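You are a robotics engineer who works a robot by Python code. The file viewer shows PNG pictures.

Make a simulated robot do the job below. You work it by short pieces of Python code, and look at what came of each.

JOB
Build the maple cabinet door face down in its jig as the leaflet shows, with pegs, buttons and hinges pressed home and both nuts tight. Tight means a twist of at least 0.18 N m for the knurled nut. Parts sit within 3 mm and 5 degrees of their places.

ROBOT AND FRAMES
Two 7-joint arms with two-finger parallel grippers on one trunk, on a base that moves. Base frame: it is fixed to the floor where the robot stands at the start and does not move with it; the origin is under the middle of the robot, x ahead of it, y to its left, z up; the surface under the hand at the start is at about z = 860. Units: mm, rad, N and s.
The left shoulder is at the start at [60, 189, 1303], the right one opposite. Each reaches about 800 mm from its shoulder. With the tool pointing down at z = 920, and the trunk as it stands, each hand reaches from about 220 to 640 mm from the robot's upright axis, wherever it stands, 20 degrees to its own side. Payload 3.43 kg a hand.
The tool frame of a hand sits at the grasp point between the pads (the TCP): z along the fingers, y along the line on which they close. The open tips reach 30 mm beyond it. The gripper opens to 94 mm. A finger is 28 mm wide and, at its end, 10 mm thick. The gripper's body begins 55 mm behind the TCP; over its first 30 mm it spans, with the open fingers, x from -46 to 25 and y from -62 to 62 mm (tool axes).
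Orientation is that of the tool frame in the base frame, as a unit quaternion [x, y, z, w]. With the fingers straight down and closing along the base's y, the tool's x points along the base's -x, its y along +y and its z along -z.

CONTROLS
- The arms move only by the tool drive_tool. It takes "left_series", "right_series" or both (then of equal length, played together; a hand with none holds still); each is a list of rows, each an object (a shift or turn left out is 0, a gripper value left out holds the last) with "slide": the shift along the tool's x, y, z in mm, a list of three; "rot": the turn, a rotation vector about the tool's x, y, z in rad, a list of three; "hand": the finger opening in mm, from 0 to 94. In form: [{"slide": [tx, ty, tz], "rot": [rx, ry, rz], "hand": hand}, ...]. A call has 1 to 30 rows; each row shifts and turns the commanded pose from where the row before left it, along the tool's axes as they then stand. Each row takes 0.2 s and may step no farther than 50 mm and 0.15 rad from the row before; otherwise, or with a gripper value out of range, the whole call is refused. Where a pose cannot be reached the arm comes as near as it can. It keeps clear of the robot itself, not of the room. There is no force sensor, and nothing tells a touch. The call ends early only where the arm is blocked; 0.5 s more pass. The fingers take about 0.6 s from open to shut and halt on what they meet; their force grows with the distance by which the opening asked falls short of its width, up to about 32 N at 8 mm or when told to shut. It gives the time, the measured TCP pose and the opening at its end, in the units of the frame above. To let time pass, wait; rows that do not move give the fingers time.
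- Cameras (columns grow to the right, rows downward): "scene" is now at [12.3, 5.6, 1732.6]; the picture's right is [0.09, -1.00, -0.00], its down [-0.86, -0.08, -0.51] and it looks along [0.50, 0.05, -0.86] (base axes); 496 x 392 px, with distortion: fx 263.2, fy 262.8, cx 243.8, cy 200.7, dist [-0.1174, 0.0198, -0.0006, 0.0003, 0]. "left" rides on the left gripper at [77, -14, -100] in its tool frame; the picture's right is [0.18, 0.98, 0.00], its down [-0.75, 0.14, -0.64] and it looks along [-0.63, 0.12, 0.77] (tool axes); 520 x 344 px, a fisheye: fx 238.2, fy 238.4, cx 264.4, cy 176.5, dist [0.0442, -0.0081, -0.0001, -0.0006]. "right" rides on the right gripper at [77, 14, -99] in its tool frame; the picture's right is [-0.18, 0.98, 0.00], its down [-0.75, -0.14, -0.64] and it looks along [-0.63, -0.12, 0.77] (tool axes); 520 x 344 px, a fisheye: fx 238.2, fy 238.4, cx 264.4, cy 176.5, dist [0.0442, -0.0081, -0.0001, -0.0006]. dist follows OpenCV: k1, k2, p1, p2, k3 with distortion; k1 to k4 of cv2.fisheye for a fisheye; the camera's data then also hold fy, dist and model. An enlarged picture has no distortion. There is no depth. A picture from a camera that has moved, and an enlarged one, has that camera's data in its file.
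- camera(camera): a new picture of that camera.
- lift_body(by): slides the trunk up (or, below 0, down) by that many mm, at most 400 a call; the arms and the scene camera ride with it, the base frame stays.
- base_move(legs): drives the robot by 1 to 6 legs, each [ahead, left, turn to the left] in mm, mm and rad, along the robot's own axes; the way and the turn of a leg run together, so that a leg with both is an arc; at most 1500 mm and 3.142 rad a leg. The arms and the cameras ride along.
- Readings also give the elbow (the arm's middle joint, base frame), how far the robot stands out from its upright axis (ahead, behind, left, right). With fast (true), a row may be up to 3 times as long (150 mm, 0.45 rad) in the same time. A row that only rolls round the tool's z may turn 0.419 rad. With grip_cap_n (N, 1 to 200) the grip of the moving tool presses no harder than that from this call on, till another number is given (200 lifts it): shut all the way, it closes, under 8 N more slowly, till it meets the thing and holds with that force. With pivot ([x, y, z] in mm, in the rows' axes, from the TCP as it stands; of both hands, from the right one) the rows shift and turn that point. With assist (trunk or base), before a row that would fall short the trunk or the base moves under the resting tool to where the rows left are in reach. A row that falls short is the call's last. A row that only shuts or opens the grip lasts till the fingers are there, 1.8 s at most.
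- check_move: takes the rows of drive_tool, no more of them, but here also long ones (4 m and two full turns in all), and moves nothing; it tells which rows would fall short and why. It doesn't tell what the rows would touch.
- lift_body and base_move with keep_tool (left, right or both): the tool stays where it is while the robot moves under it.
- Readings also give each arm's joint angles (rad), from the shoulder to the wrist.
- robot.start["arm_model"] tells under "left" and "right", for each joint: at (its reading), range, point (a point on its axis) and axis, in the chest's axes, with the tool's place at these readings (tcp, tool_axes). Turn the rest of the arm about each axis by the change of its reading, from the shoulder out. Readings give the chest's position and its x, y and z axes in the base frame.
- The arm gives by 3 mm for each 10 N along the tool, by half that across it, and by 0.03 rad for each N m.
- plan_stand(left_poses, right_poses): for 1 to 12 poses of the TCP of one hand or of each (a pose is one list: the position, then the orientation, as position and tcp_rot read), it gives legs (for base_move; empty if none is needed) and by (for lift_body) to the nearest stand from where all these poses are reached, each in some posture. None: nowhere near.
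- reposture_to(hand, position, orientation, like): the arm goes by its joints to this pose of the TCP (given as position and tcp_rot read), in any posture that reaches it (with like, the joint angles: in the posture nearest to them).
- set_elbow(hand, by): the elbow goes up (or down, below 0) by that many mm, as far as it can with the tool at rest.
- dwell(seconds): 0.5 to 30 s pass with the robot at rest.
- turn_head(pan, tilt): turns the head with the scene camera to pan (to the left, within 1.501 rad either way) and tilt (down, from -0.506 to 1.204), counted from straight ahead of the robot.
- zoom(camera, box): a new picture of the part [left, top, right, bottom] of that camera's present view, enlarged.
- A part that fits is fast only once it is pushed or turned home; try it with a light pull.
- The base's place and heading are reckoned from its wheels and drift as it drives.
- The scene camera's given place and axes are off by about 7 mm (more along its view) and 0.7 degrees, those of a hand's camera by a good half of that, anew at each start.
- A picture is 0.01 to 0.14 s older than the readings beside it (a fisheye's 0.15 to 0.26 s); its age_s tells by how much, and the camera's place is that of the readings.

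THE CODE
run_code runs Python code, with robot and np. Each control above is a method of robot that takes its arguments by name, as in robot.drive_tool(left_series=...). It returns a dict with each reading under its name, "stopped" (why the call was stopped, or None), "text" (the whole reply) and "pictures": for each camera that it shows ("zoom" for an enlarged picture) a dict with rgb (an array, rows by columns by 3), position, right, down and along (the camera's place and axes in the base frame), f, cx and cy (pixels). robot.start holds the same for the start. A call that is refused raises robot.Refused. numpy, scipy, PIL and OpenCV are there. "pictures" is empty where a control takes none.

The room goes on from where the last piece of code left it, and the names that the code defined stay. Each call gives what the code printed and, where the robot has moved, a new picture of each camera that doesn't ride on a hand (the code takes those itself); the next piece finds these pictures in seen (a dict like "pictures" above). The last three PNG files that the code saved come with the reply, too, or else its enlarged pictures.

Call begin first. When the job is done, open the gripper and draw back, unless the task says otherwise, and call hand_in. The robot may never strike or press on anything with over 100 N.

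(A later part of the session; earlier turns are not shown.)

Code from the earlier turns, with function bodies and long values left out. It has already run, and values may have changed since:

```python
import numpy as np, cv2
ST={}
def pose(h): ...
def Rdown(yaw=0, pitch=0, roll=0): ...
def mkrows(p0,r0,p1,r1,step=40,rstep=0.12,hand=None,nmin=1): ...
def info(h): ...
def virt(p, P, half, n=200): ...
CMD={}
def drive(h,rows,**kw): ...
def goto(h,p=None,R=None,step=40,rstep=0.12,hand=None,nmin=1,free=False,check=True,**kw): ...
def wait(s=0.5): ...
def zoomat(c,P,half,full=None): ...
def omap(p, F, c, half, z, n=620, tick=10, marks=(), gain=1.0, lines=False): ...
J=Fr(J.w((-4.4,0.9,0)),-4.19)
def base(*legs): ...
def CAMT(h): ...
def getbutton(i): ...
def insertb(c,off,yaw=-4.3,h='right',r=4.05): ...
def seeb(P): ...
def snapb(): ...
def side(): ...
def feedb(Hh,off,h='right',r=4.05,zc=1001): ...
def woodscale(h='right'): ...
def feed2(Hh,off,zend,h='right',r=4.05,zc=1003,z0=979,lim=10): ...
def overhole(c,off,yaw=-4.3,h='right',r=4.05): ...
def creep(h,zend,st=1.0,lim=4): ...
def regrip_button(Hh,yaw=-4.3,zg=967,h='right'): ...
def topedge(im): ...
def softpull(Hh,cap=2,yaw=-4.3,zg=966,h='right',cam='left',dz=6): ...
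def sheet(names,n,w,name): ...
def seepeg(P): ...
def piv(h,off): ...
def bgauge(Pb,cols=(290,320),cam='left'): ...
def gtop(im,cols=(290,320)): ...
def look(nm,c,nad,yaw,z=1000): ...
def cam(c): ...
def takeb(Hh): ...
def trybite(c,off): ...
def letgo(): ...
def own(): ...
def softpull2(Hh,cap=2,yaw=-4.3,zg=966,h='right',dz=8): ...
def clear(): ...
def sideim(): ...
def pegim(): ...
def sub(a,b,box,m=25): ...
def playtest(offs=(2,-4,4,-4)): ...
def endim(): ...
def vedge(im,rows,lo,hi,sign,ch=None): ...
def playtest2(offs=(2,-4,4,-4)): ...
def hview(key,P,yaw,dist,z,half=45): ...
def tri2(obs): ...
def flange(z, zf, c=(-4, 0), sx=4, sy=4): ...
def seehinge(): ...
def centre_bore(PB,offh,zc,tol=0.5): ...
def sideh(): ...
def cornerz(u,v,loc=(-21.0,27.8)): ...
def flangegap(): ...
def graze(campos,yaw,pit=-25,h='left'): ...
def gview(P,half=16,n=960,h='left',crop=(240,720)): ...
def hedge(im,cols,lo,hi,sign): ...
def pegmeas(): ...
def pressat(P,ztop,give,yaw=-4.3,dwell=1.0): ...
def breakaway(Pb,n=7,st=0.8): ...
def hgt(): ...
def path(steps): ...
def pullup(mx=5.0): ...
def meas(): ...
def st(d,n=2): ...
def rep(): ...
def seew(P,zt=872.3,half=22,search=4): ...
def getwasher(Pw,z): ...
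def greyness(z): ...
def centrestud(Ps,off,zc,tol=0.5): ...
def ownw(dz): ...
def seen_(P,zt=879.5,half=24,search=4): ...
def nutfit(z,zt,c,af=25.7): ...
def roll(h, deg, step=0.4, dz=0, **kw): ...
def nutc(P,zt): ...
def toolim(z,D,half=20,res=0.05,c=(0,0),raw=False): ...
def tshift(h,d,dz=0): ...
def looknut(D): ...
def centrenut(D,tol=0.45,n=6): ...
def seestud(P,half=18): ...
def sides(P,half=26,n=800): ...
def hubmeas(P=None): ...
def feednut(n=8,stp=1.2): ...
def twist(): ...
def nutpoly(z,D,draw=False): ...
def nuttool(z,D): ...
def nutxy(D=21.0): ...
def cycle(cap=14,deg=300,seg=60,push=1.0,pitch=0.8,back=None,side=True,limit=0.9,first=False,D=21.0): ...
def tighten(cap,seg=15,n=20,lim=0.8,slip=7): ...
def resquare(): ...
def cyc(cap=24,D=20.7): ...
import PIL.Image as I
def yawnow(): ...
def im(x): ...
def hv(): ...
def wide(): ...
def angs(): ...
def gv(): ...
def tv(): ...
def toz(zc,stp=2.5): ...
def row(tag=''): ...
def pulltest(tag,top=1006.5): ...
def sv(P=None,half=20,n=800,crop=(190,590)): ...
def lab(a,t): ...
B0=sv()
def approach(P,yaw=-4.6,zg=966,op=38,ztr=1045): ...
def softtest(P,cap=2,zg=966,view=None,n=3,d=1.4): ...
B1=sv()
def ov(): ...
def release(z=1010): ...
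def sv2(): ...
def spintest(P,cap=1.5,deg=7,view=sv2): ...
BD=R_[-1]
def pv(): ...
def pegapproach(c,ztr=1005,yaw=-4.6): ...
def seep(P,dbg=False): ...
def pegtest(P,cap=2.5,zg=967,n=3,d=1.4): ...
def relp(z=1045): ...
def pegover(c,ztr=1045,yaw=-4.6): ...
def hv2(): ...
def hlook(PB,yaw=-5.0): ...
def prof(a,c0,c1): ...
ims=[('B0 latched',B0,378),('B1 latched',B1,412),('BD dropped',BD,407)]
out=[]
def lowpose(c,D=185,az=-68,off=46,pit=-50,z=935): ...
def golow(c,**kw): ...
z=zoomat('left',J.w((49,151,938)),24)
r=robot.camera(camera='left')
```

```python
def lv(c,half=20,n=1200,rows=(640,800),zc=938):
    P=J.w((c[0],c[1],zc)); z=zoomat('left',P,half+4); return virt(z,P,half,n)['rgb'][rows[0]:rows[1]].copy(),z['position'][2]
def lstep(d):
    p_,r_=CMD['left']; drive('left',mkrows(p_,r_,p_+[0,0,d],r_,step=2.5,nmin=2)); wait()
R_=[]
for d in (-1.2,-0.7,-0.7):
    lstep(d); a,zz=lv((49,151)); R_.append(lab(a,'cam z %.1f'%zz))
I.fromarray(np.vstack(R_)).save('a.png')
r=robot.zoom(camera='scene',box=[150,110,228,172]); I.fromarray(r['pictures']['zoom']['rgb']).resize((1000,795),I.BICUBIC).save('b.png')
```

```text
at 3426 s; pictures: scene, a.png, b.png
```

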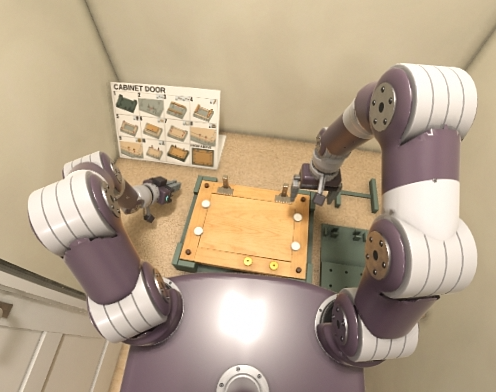

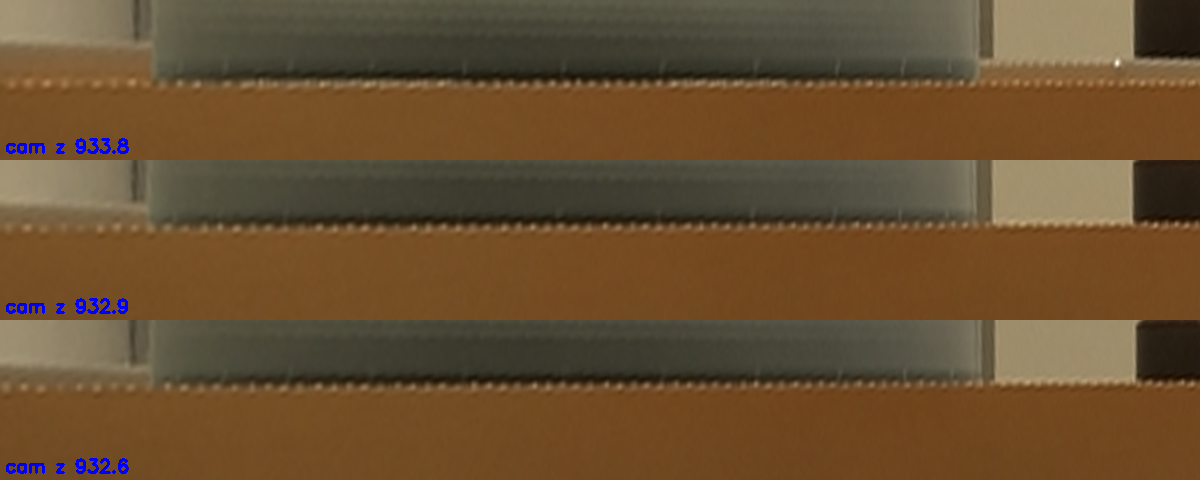

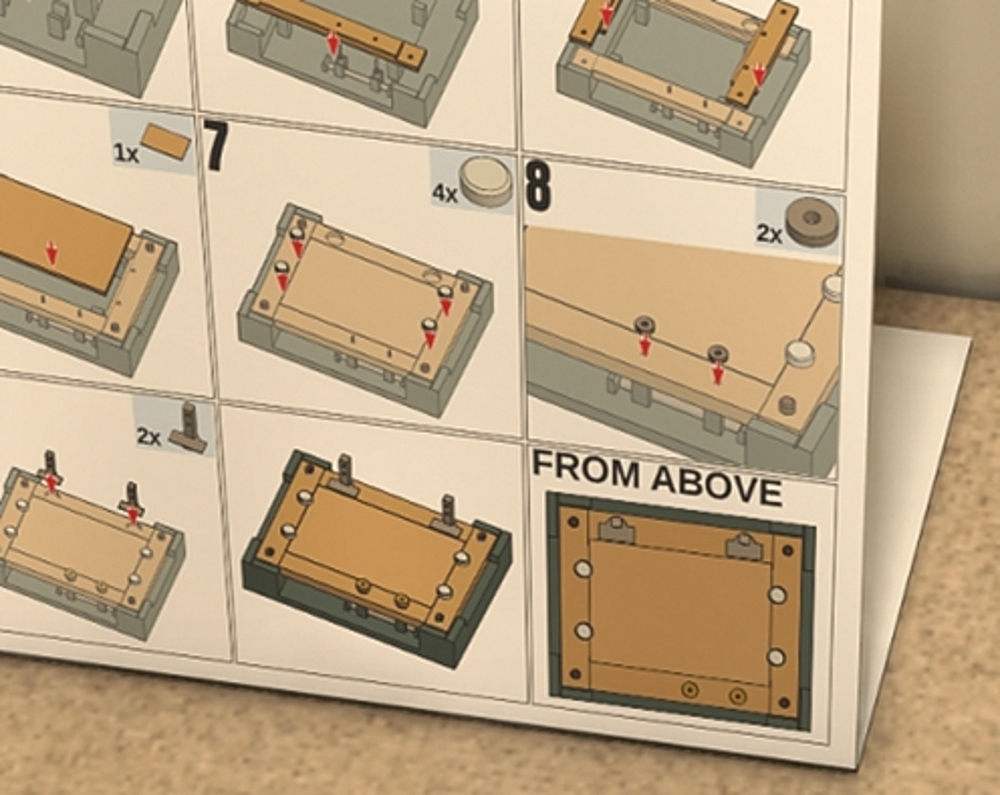

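```python
goto('left',np.r_[CMD['left'][0][:2],1030],step=20,free=True); goto('left',[400,460,1120],Rdown(0),hand=94,free=True); wait()
def cview(c,P):
    goto('right',P,Rdown(-4.6),hand=94,free=True); wait()
    z=zoomat('right',J.w((c[0],c[1],934)),60); return np.array(im(omap(z,J,c,42,934,560,tick=10)))
ims=[]
for c,dy in [((125,170),-20),((125,-175),0),((-128,-172),0),((-128,170),-60)]:
    try: ims.append(cview(c,J.w((min(c[0]+60,150),c[1]+dy,1065))))
    except Exception as e: print(c,str(e)[:150]); ims.append(np.zeros((560,560,3),np.uint8))
I.fromarray(np.vstack([np.hstack([ims[0],ims[1]]),np.hstack([ims[3],ims[2]])])).save('a.png')
```

```text
(125, 170) right hand would fall short: row 8, 9 (row 8: joint 6 at its end (1 is at the shoulder); short by 14.0 mm and 0.0 rad; no clear posture reaches the la
at 3437 s; pictures: scene, a.png
```

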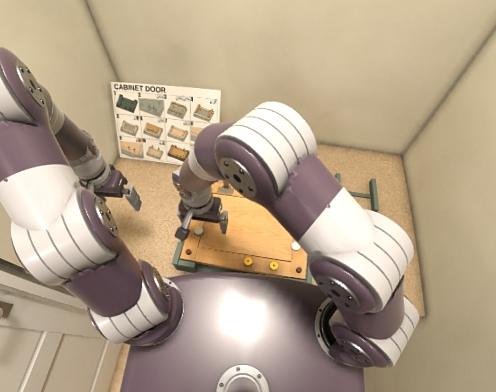

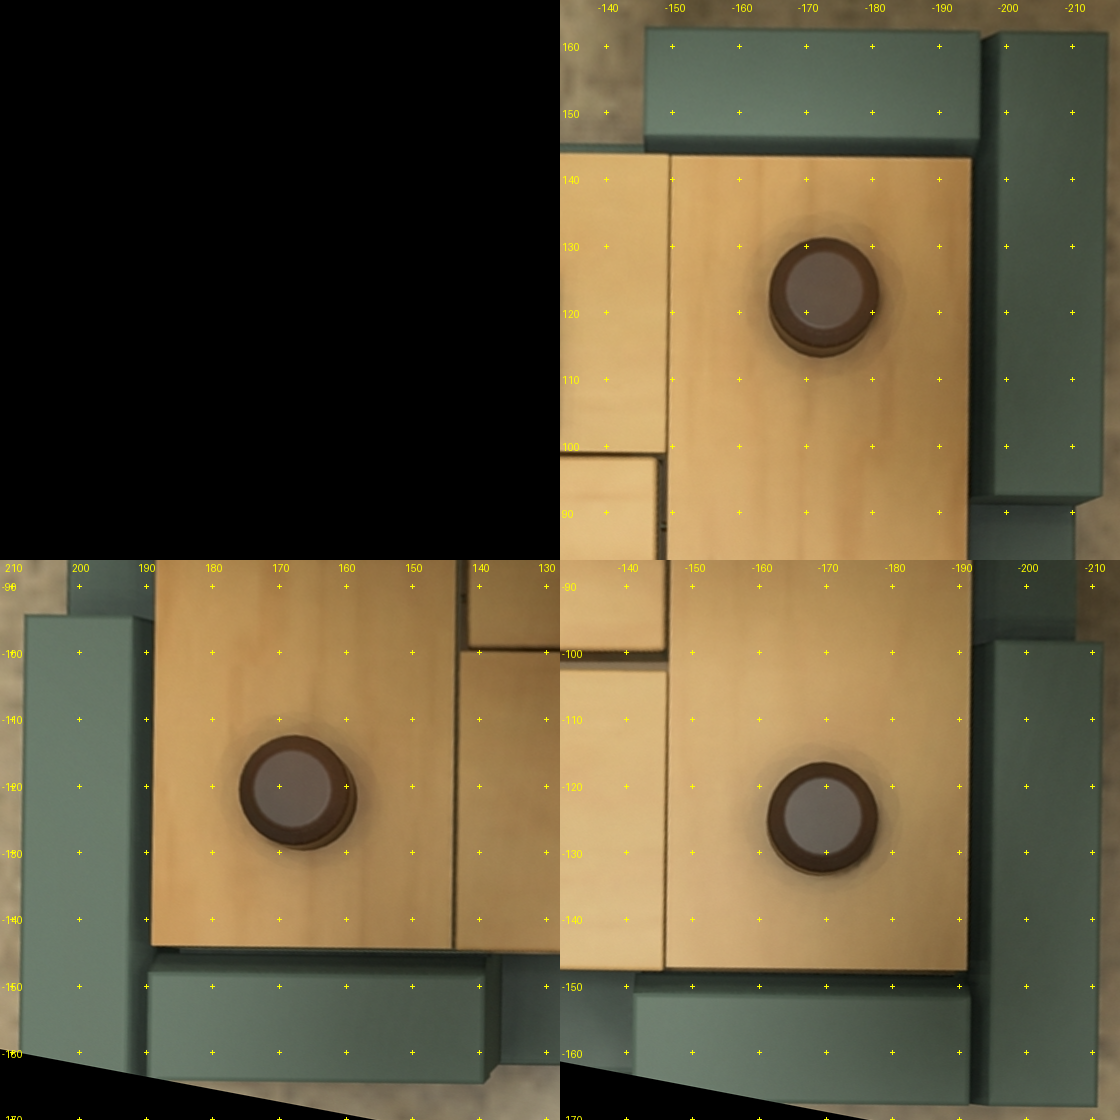

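```python
goto('right',np.r_[CMD['right'][0][:2],1110],step=20,free=True); goto('right',[400,-200,1130],Rdown(0),hand=94,free=True); wait()
base((-260,0,0)); info('right'); info('left'); print(ST['right_finger_gap'],ST['left_finger_gap'],pose('right')[0],pose('left')[0])
z=zoomat('scene',J.w((0,0,920)),270); I.fromarray(z['rgb']).resize((z['rgb'].shape[1]*2,z['rgb'].shape[0]*2),I.BICUBIC).save('a.png')
z=zoomat('scene',J.w((-135,-55,915)),85); I.fromarray(z['rgb']).resize((z['rgb'].shape[1]*2,z['rgb'].shape[0]*2),I.BICUBIC).save('b.png')
```

```text
base [-187.1, 98.5, -0.007] None
   q [0.356, 0.113, 0.428, 2.103, 0.0, 0.494, -0.363] elbow [-11.0, -141.4, 1557.8] chest [-187.2, 96.2, 1281.3] out [385.0, 264.0, 433.0, 351.0]
   q [0.609, 0.349, 0.182, 2.14, 0.003, 0.469, -0.6] elbow [7.2, 374.1, 1549.0] chest [-187.2, 96.2, 1281.3] out [385.0, 264.0, 433.0, 351.0]
93.6 94.0 [ 141.5 -196.6 1130.4] [ 136.8  463.3 1119.4]
at 3444 s; pictures: scene, a.png, b.png
```

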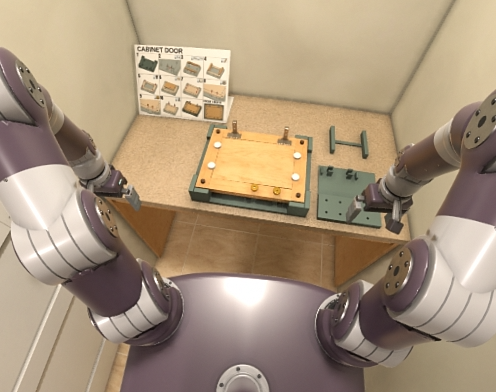

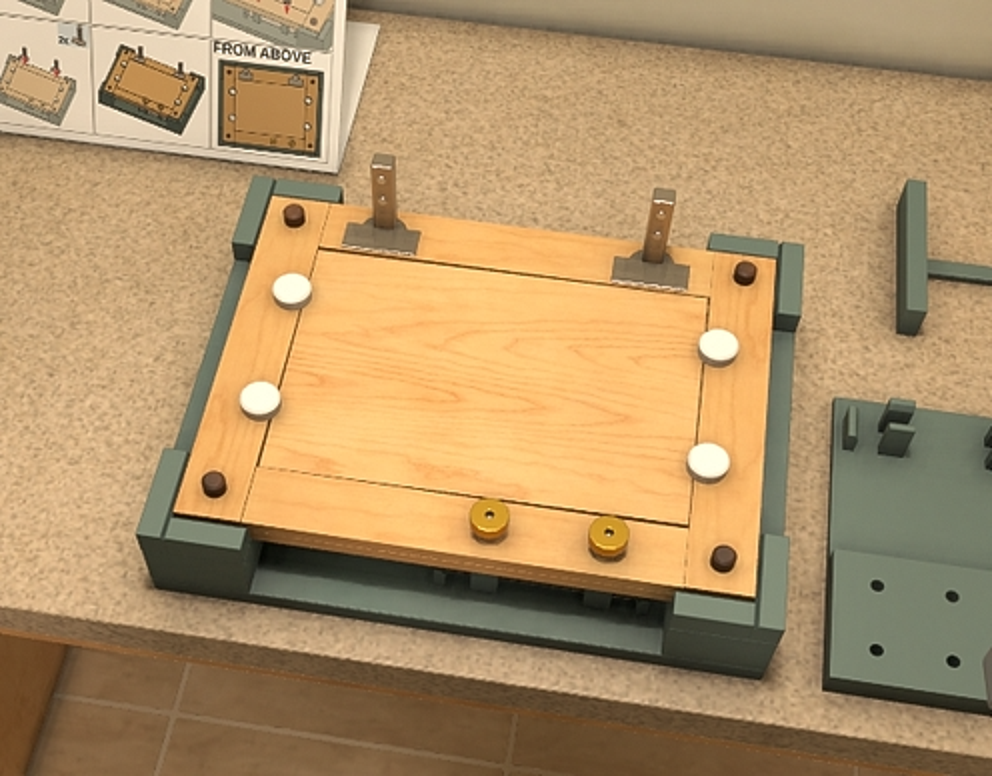

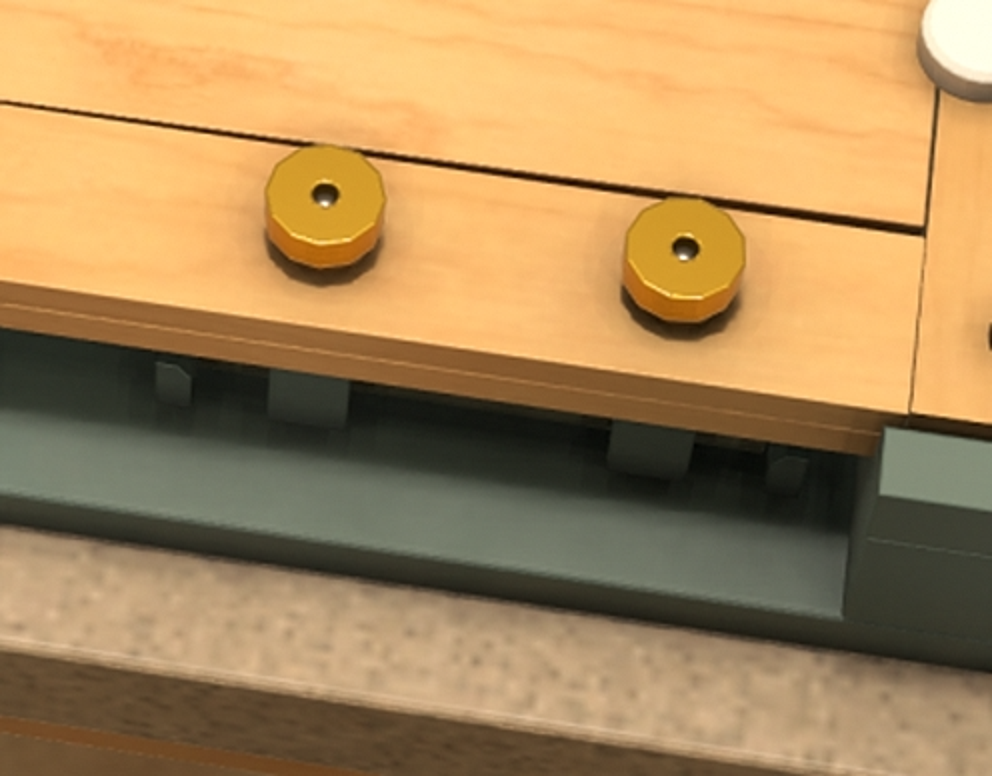

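Request:
hand_in()

```text
Handed in.
```

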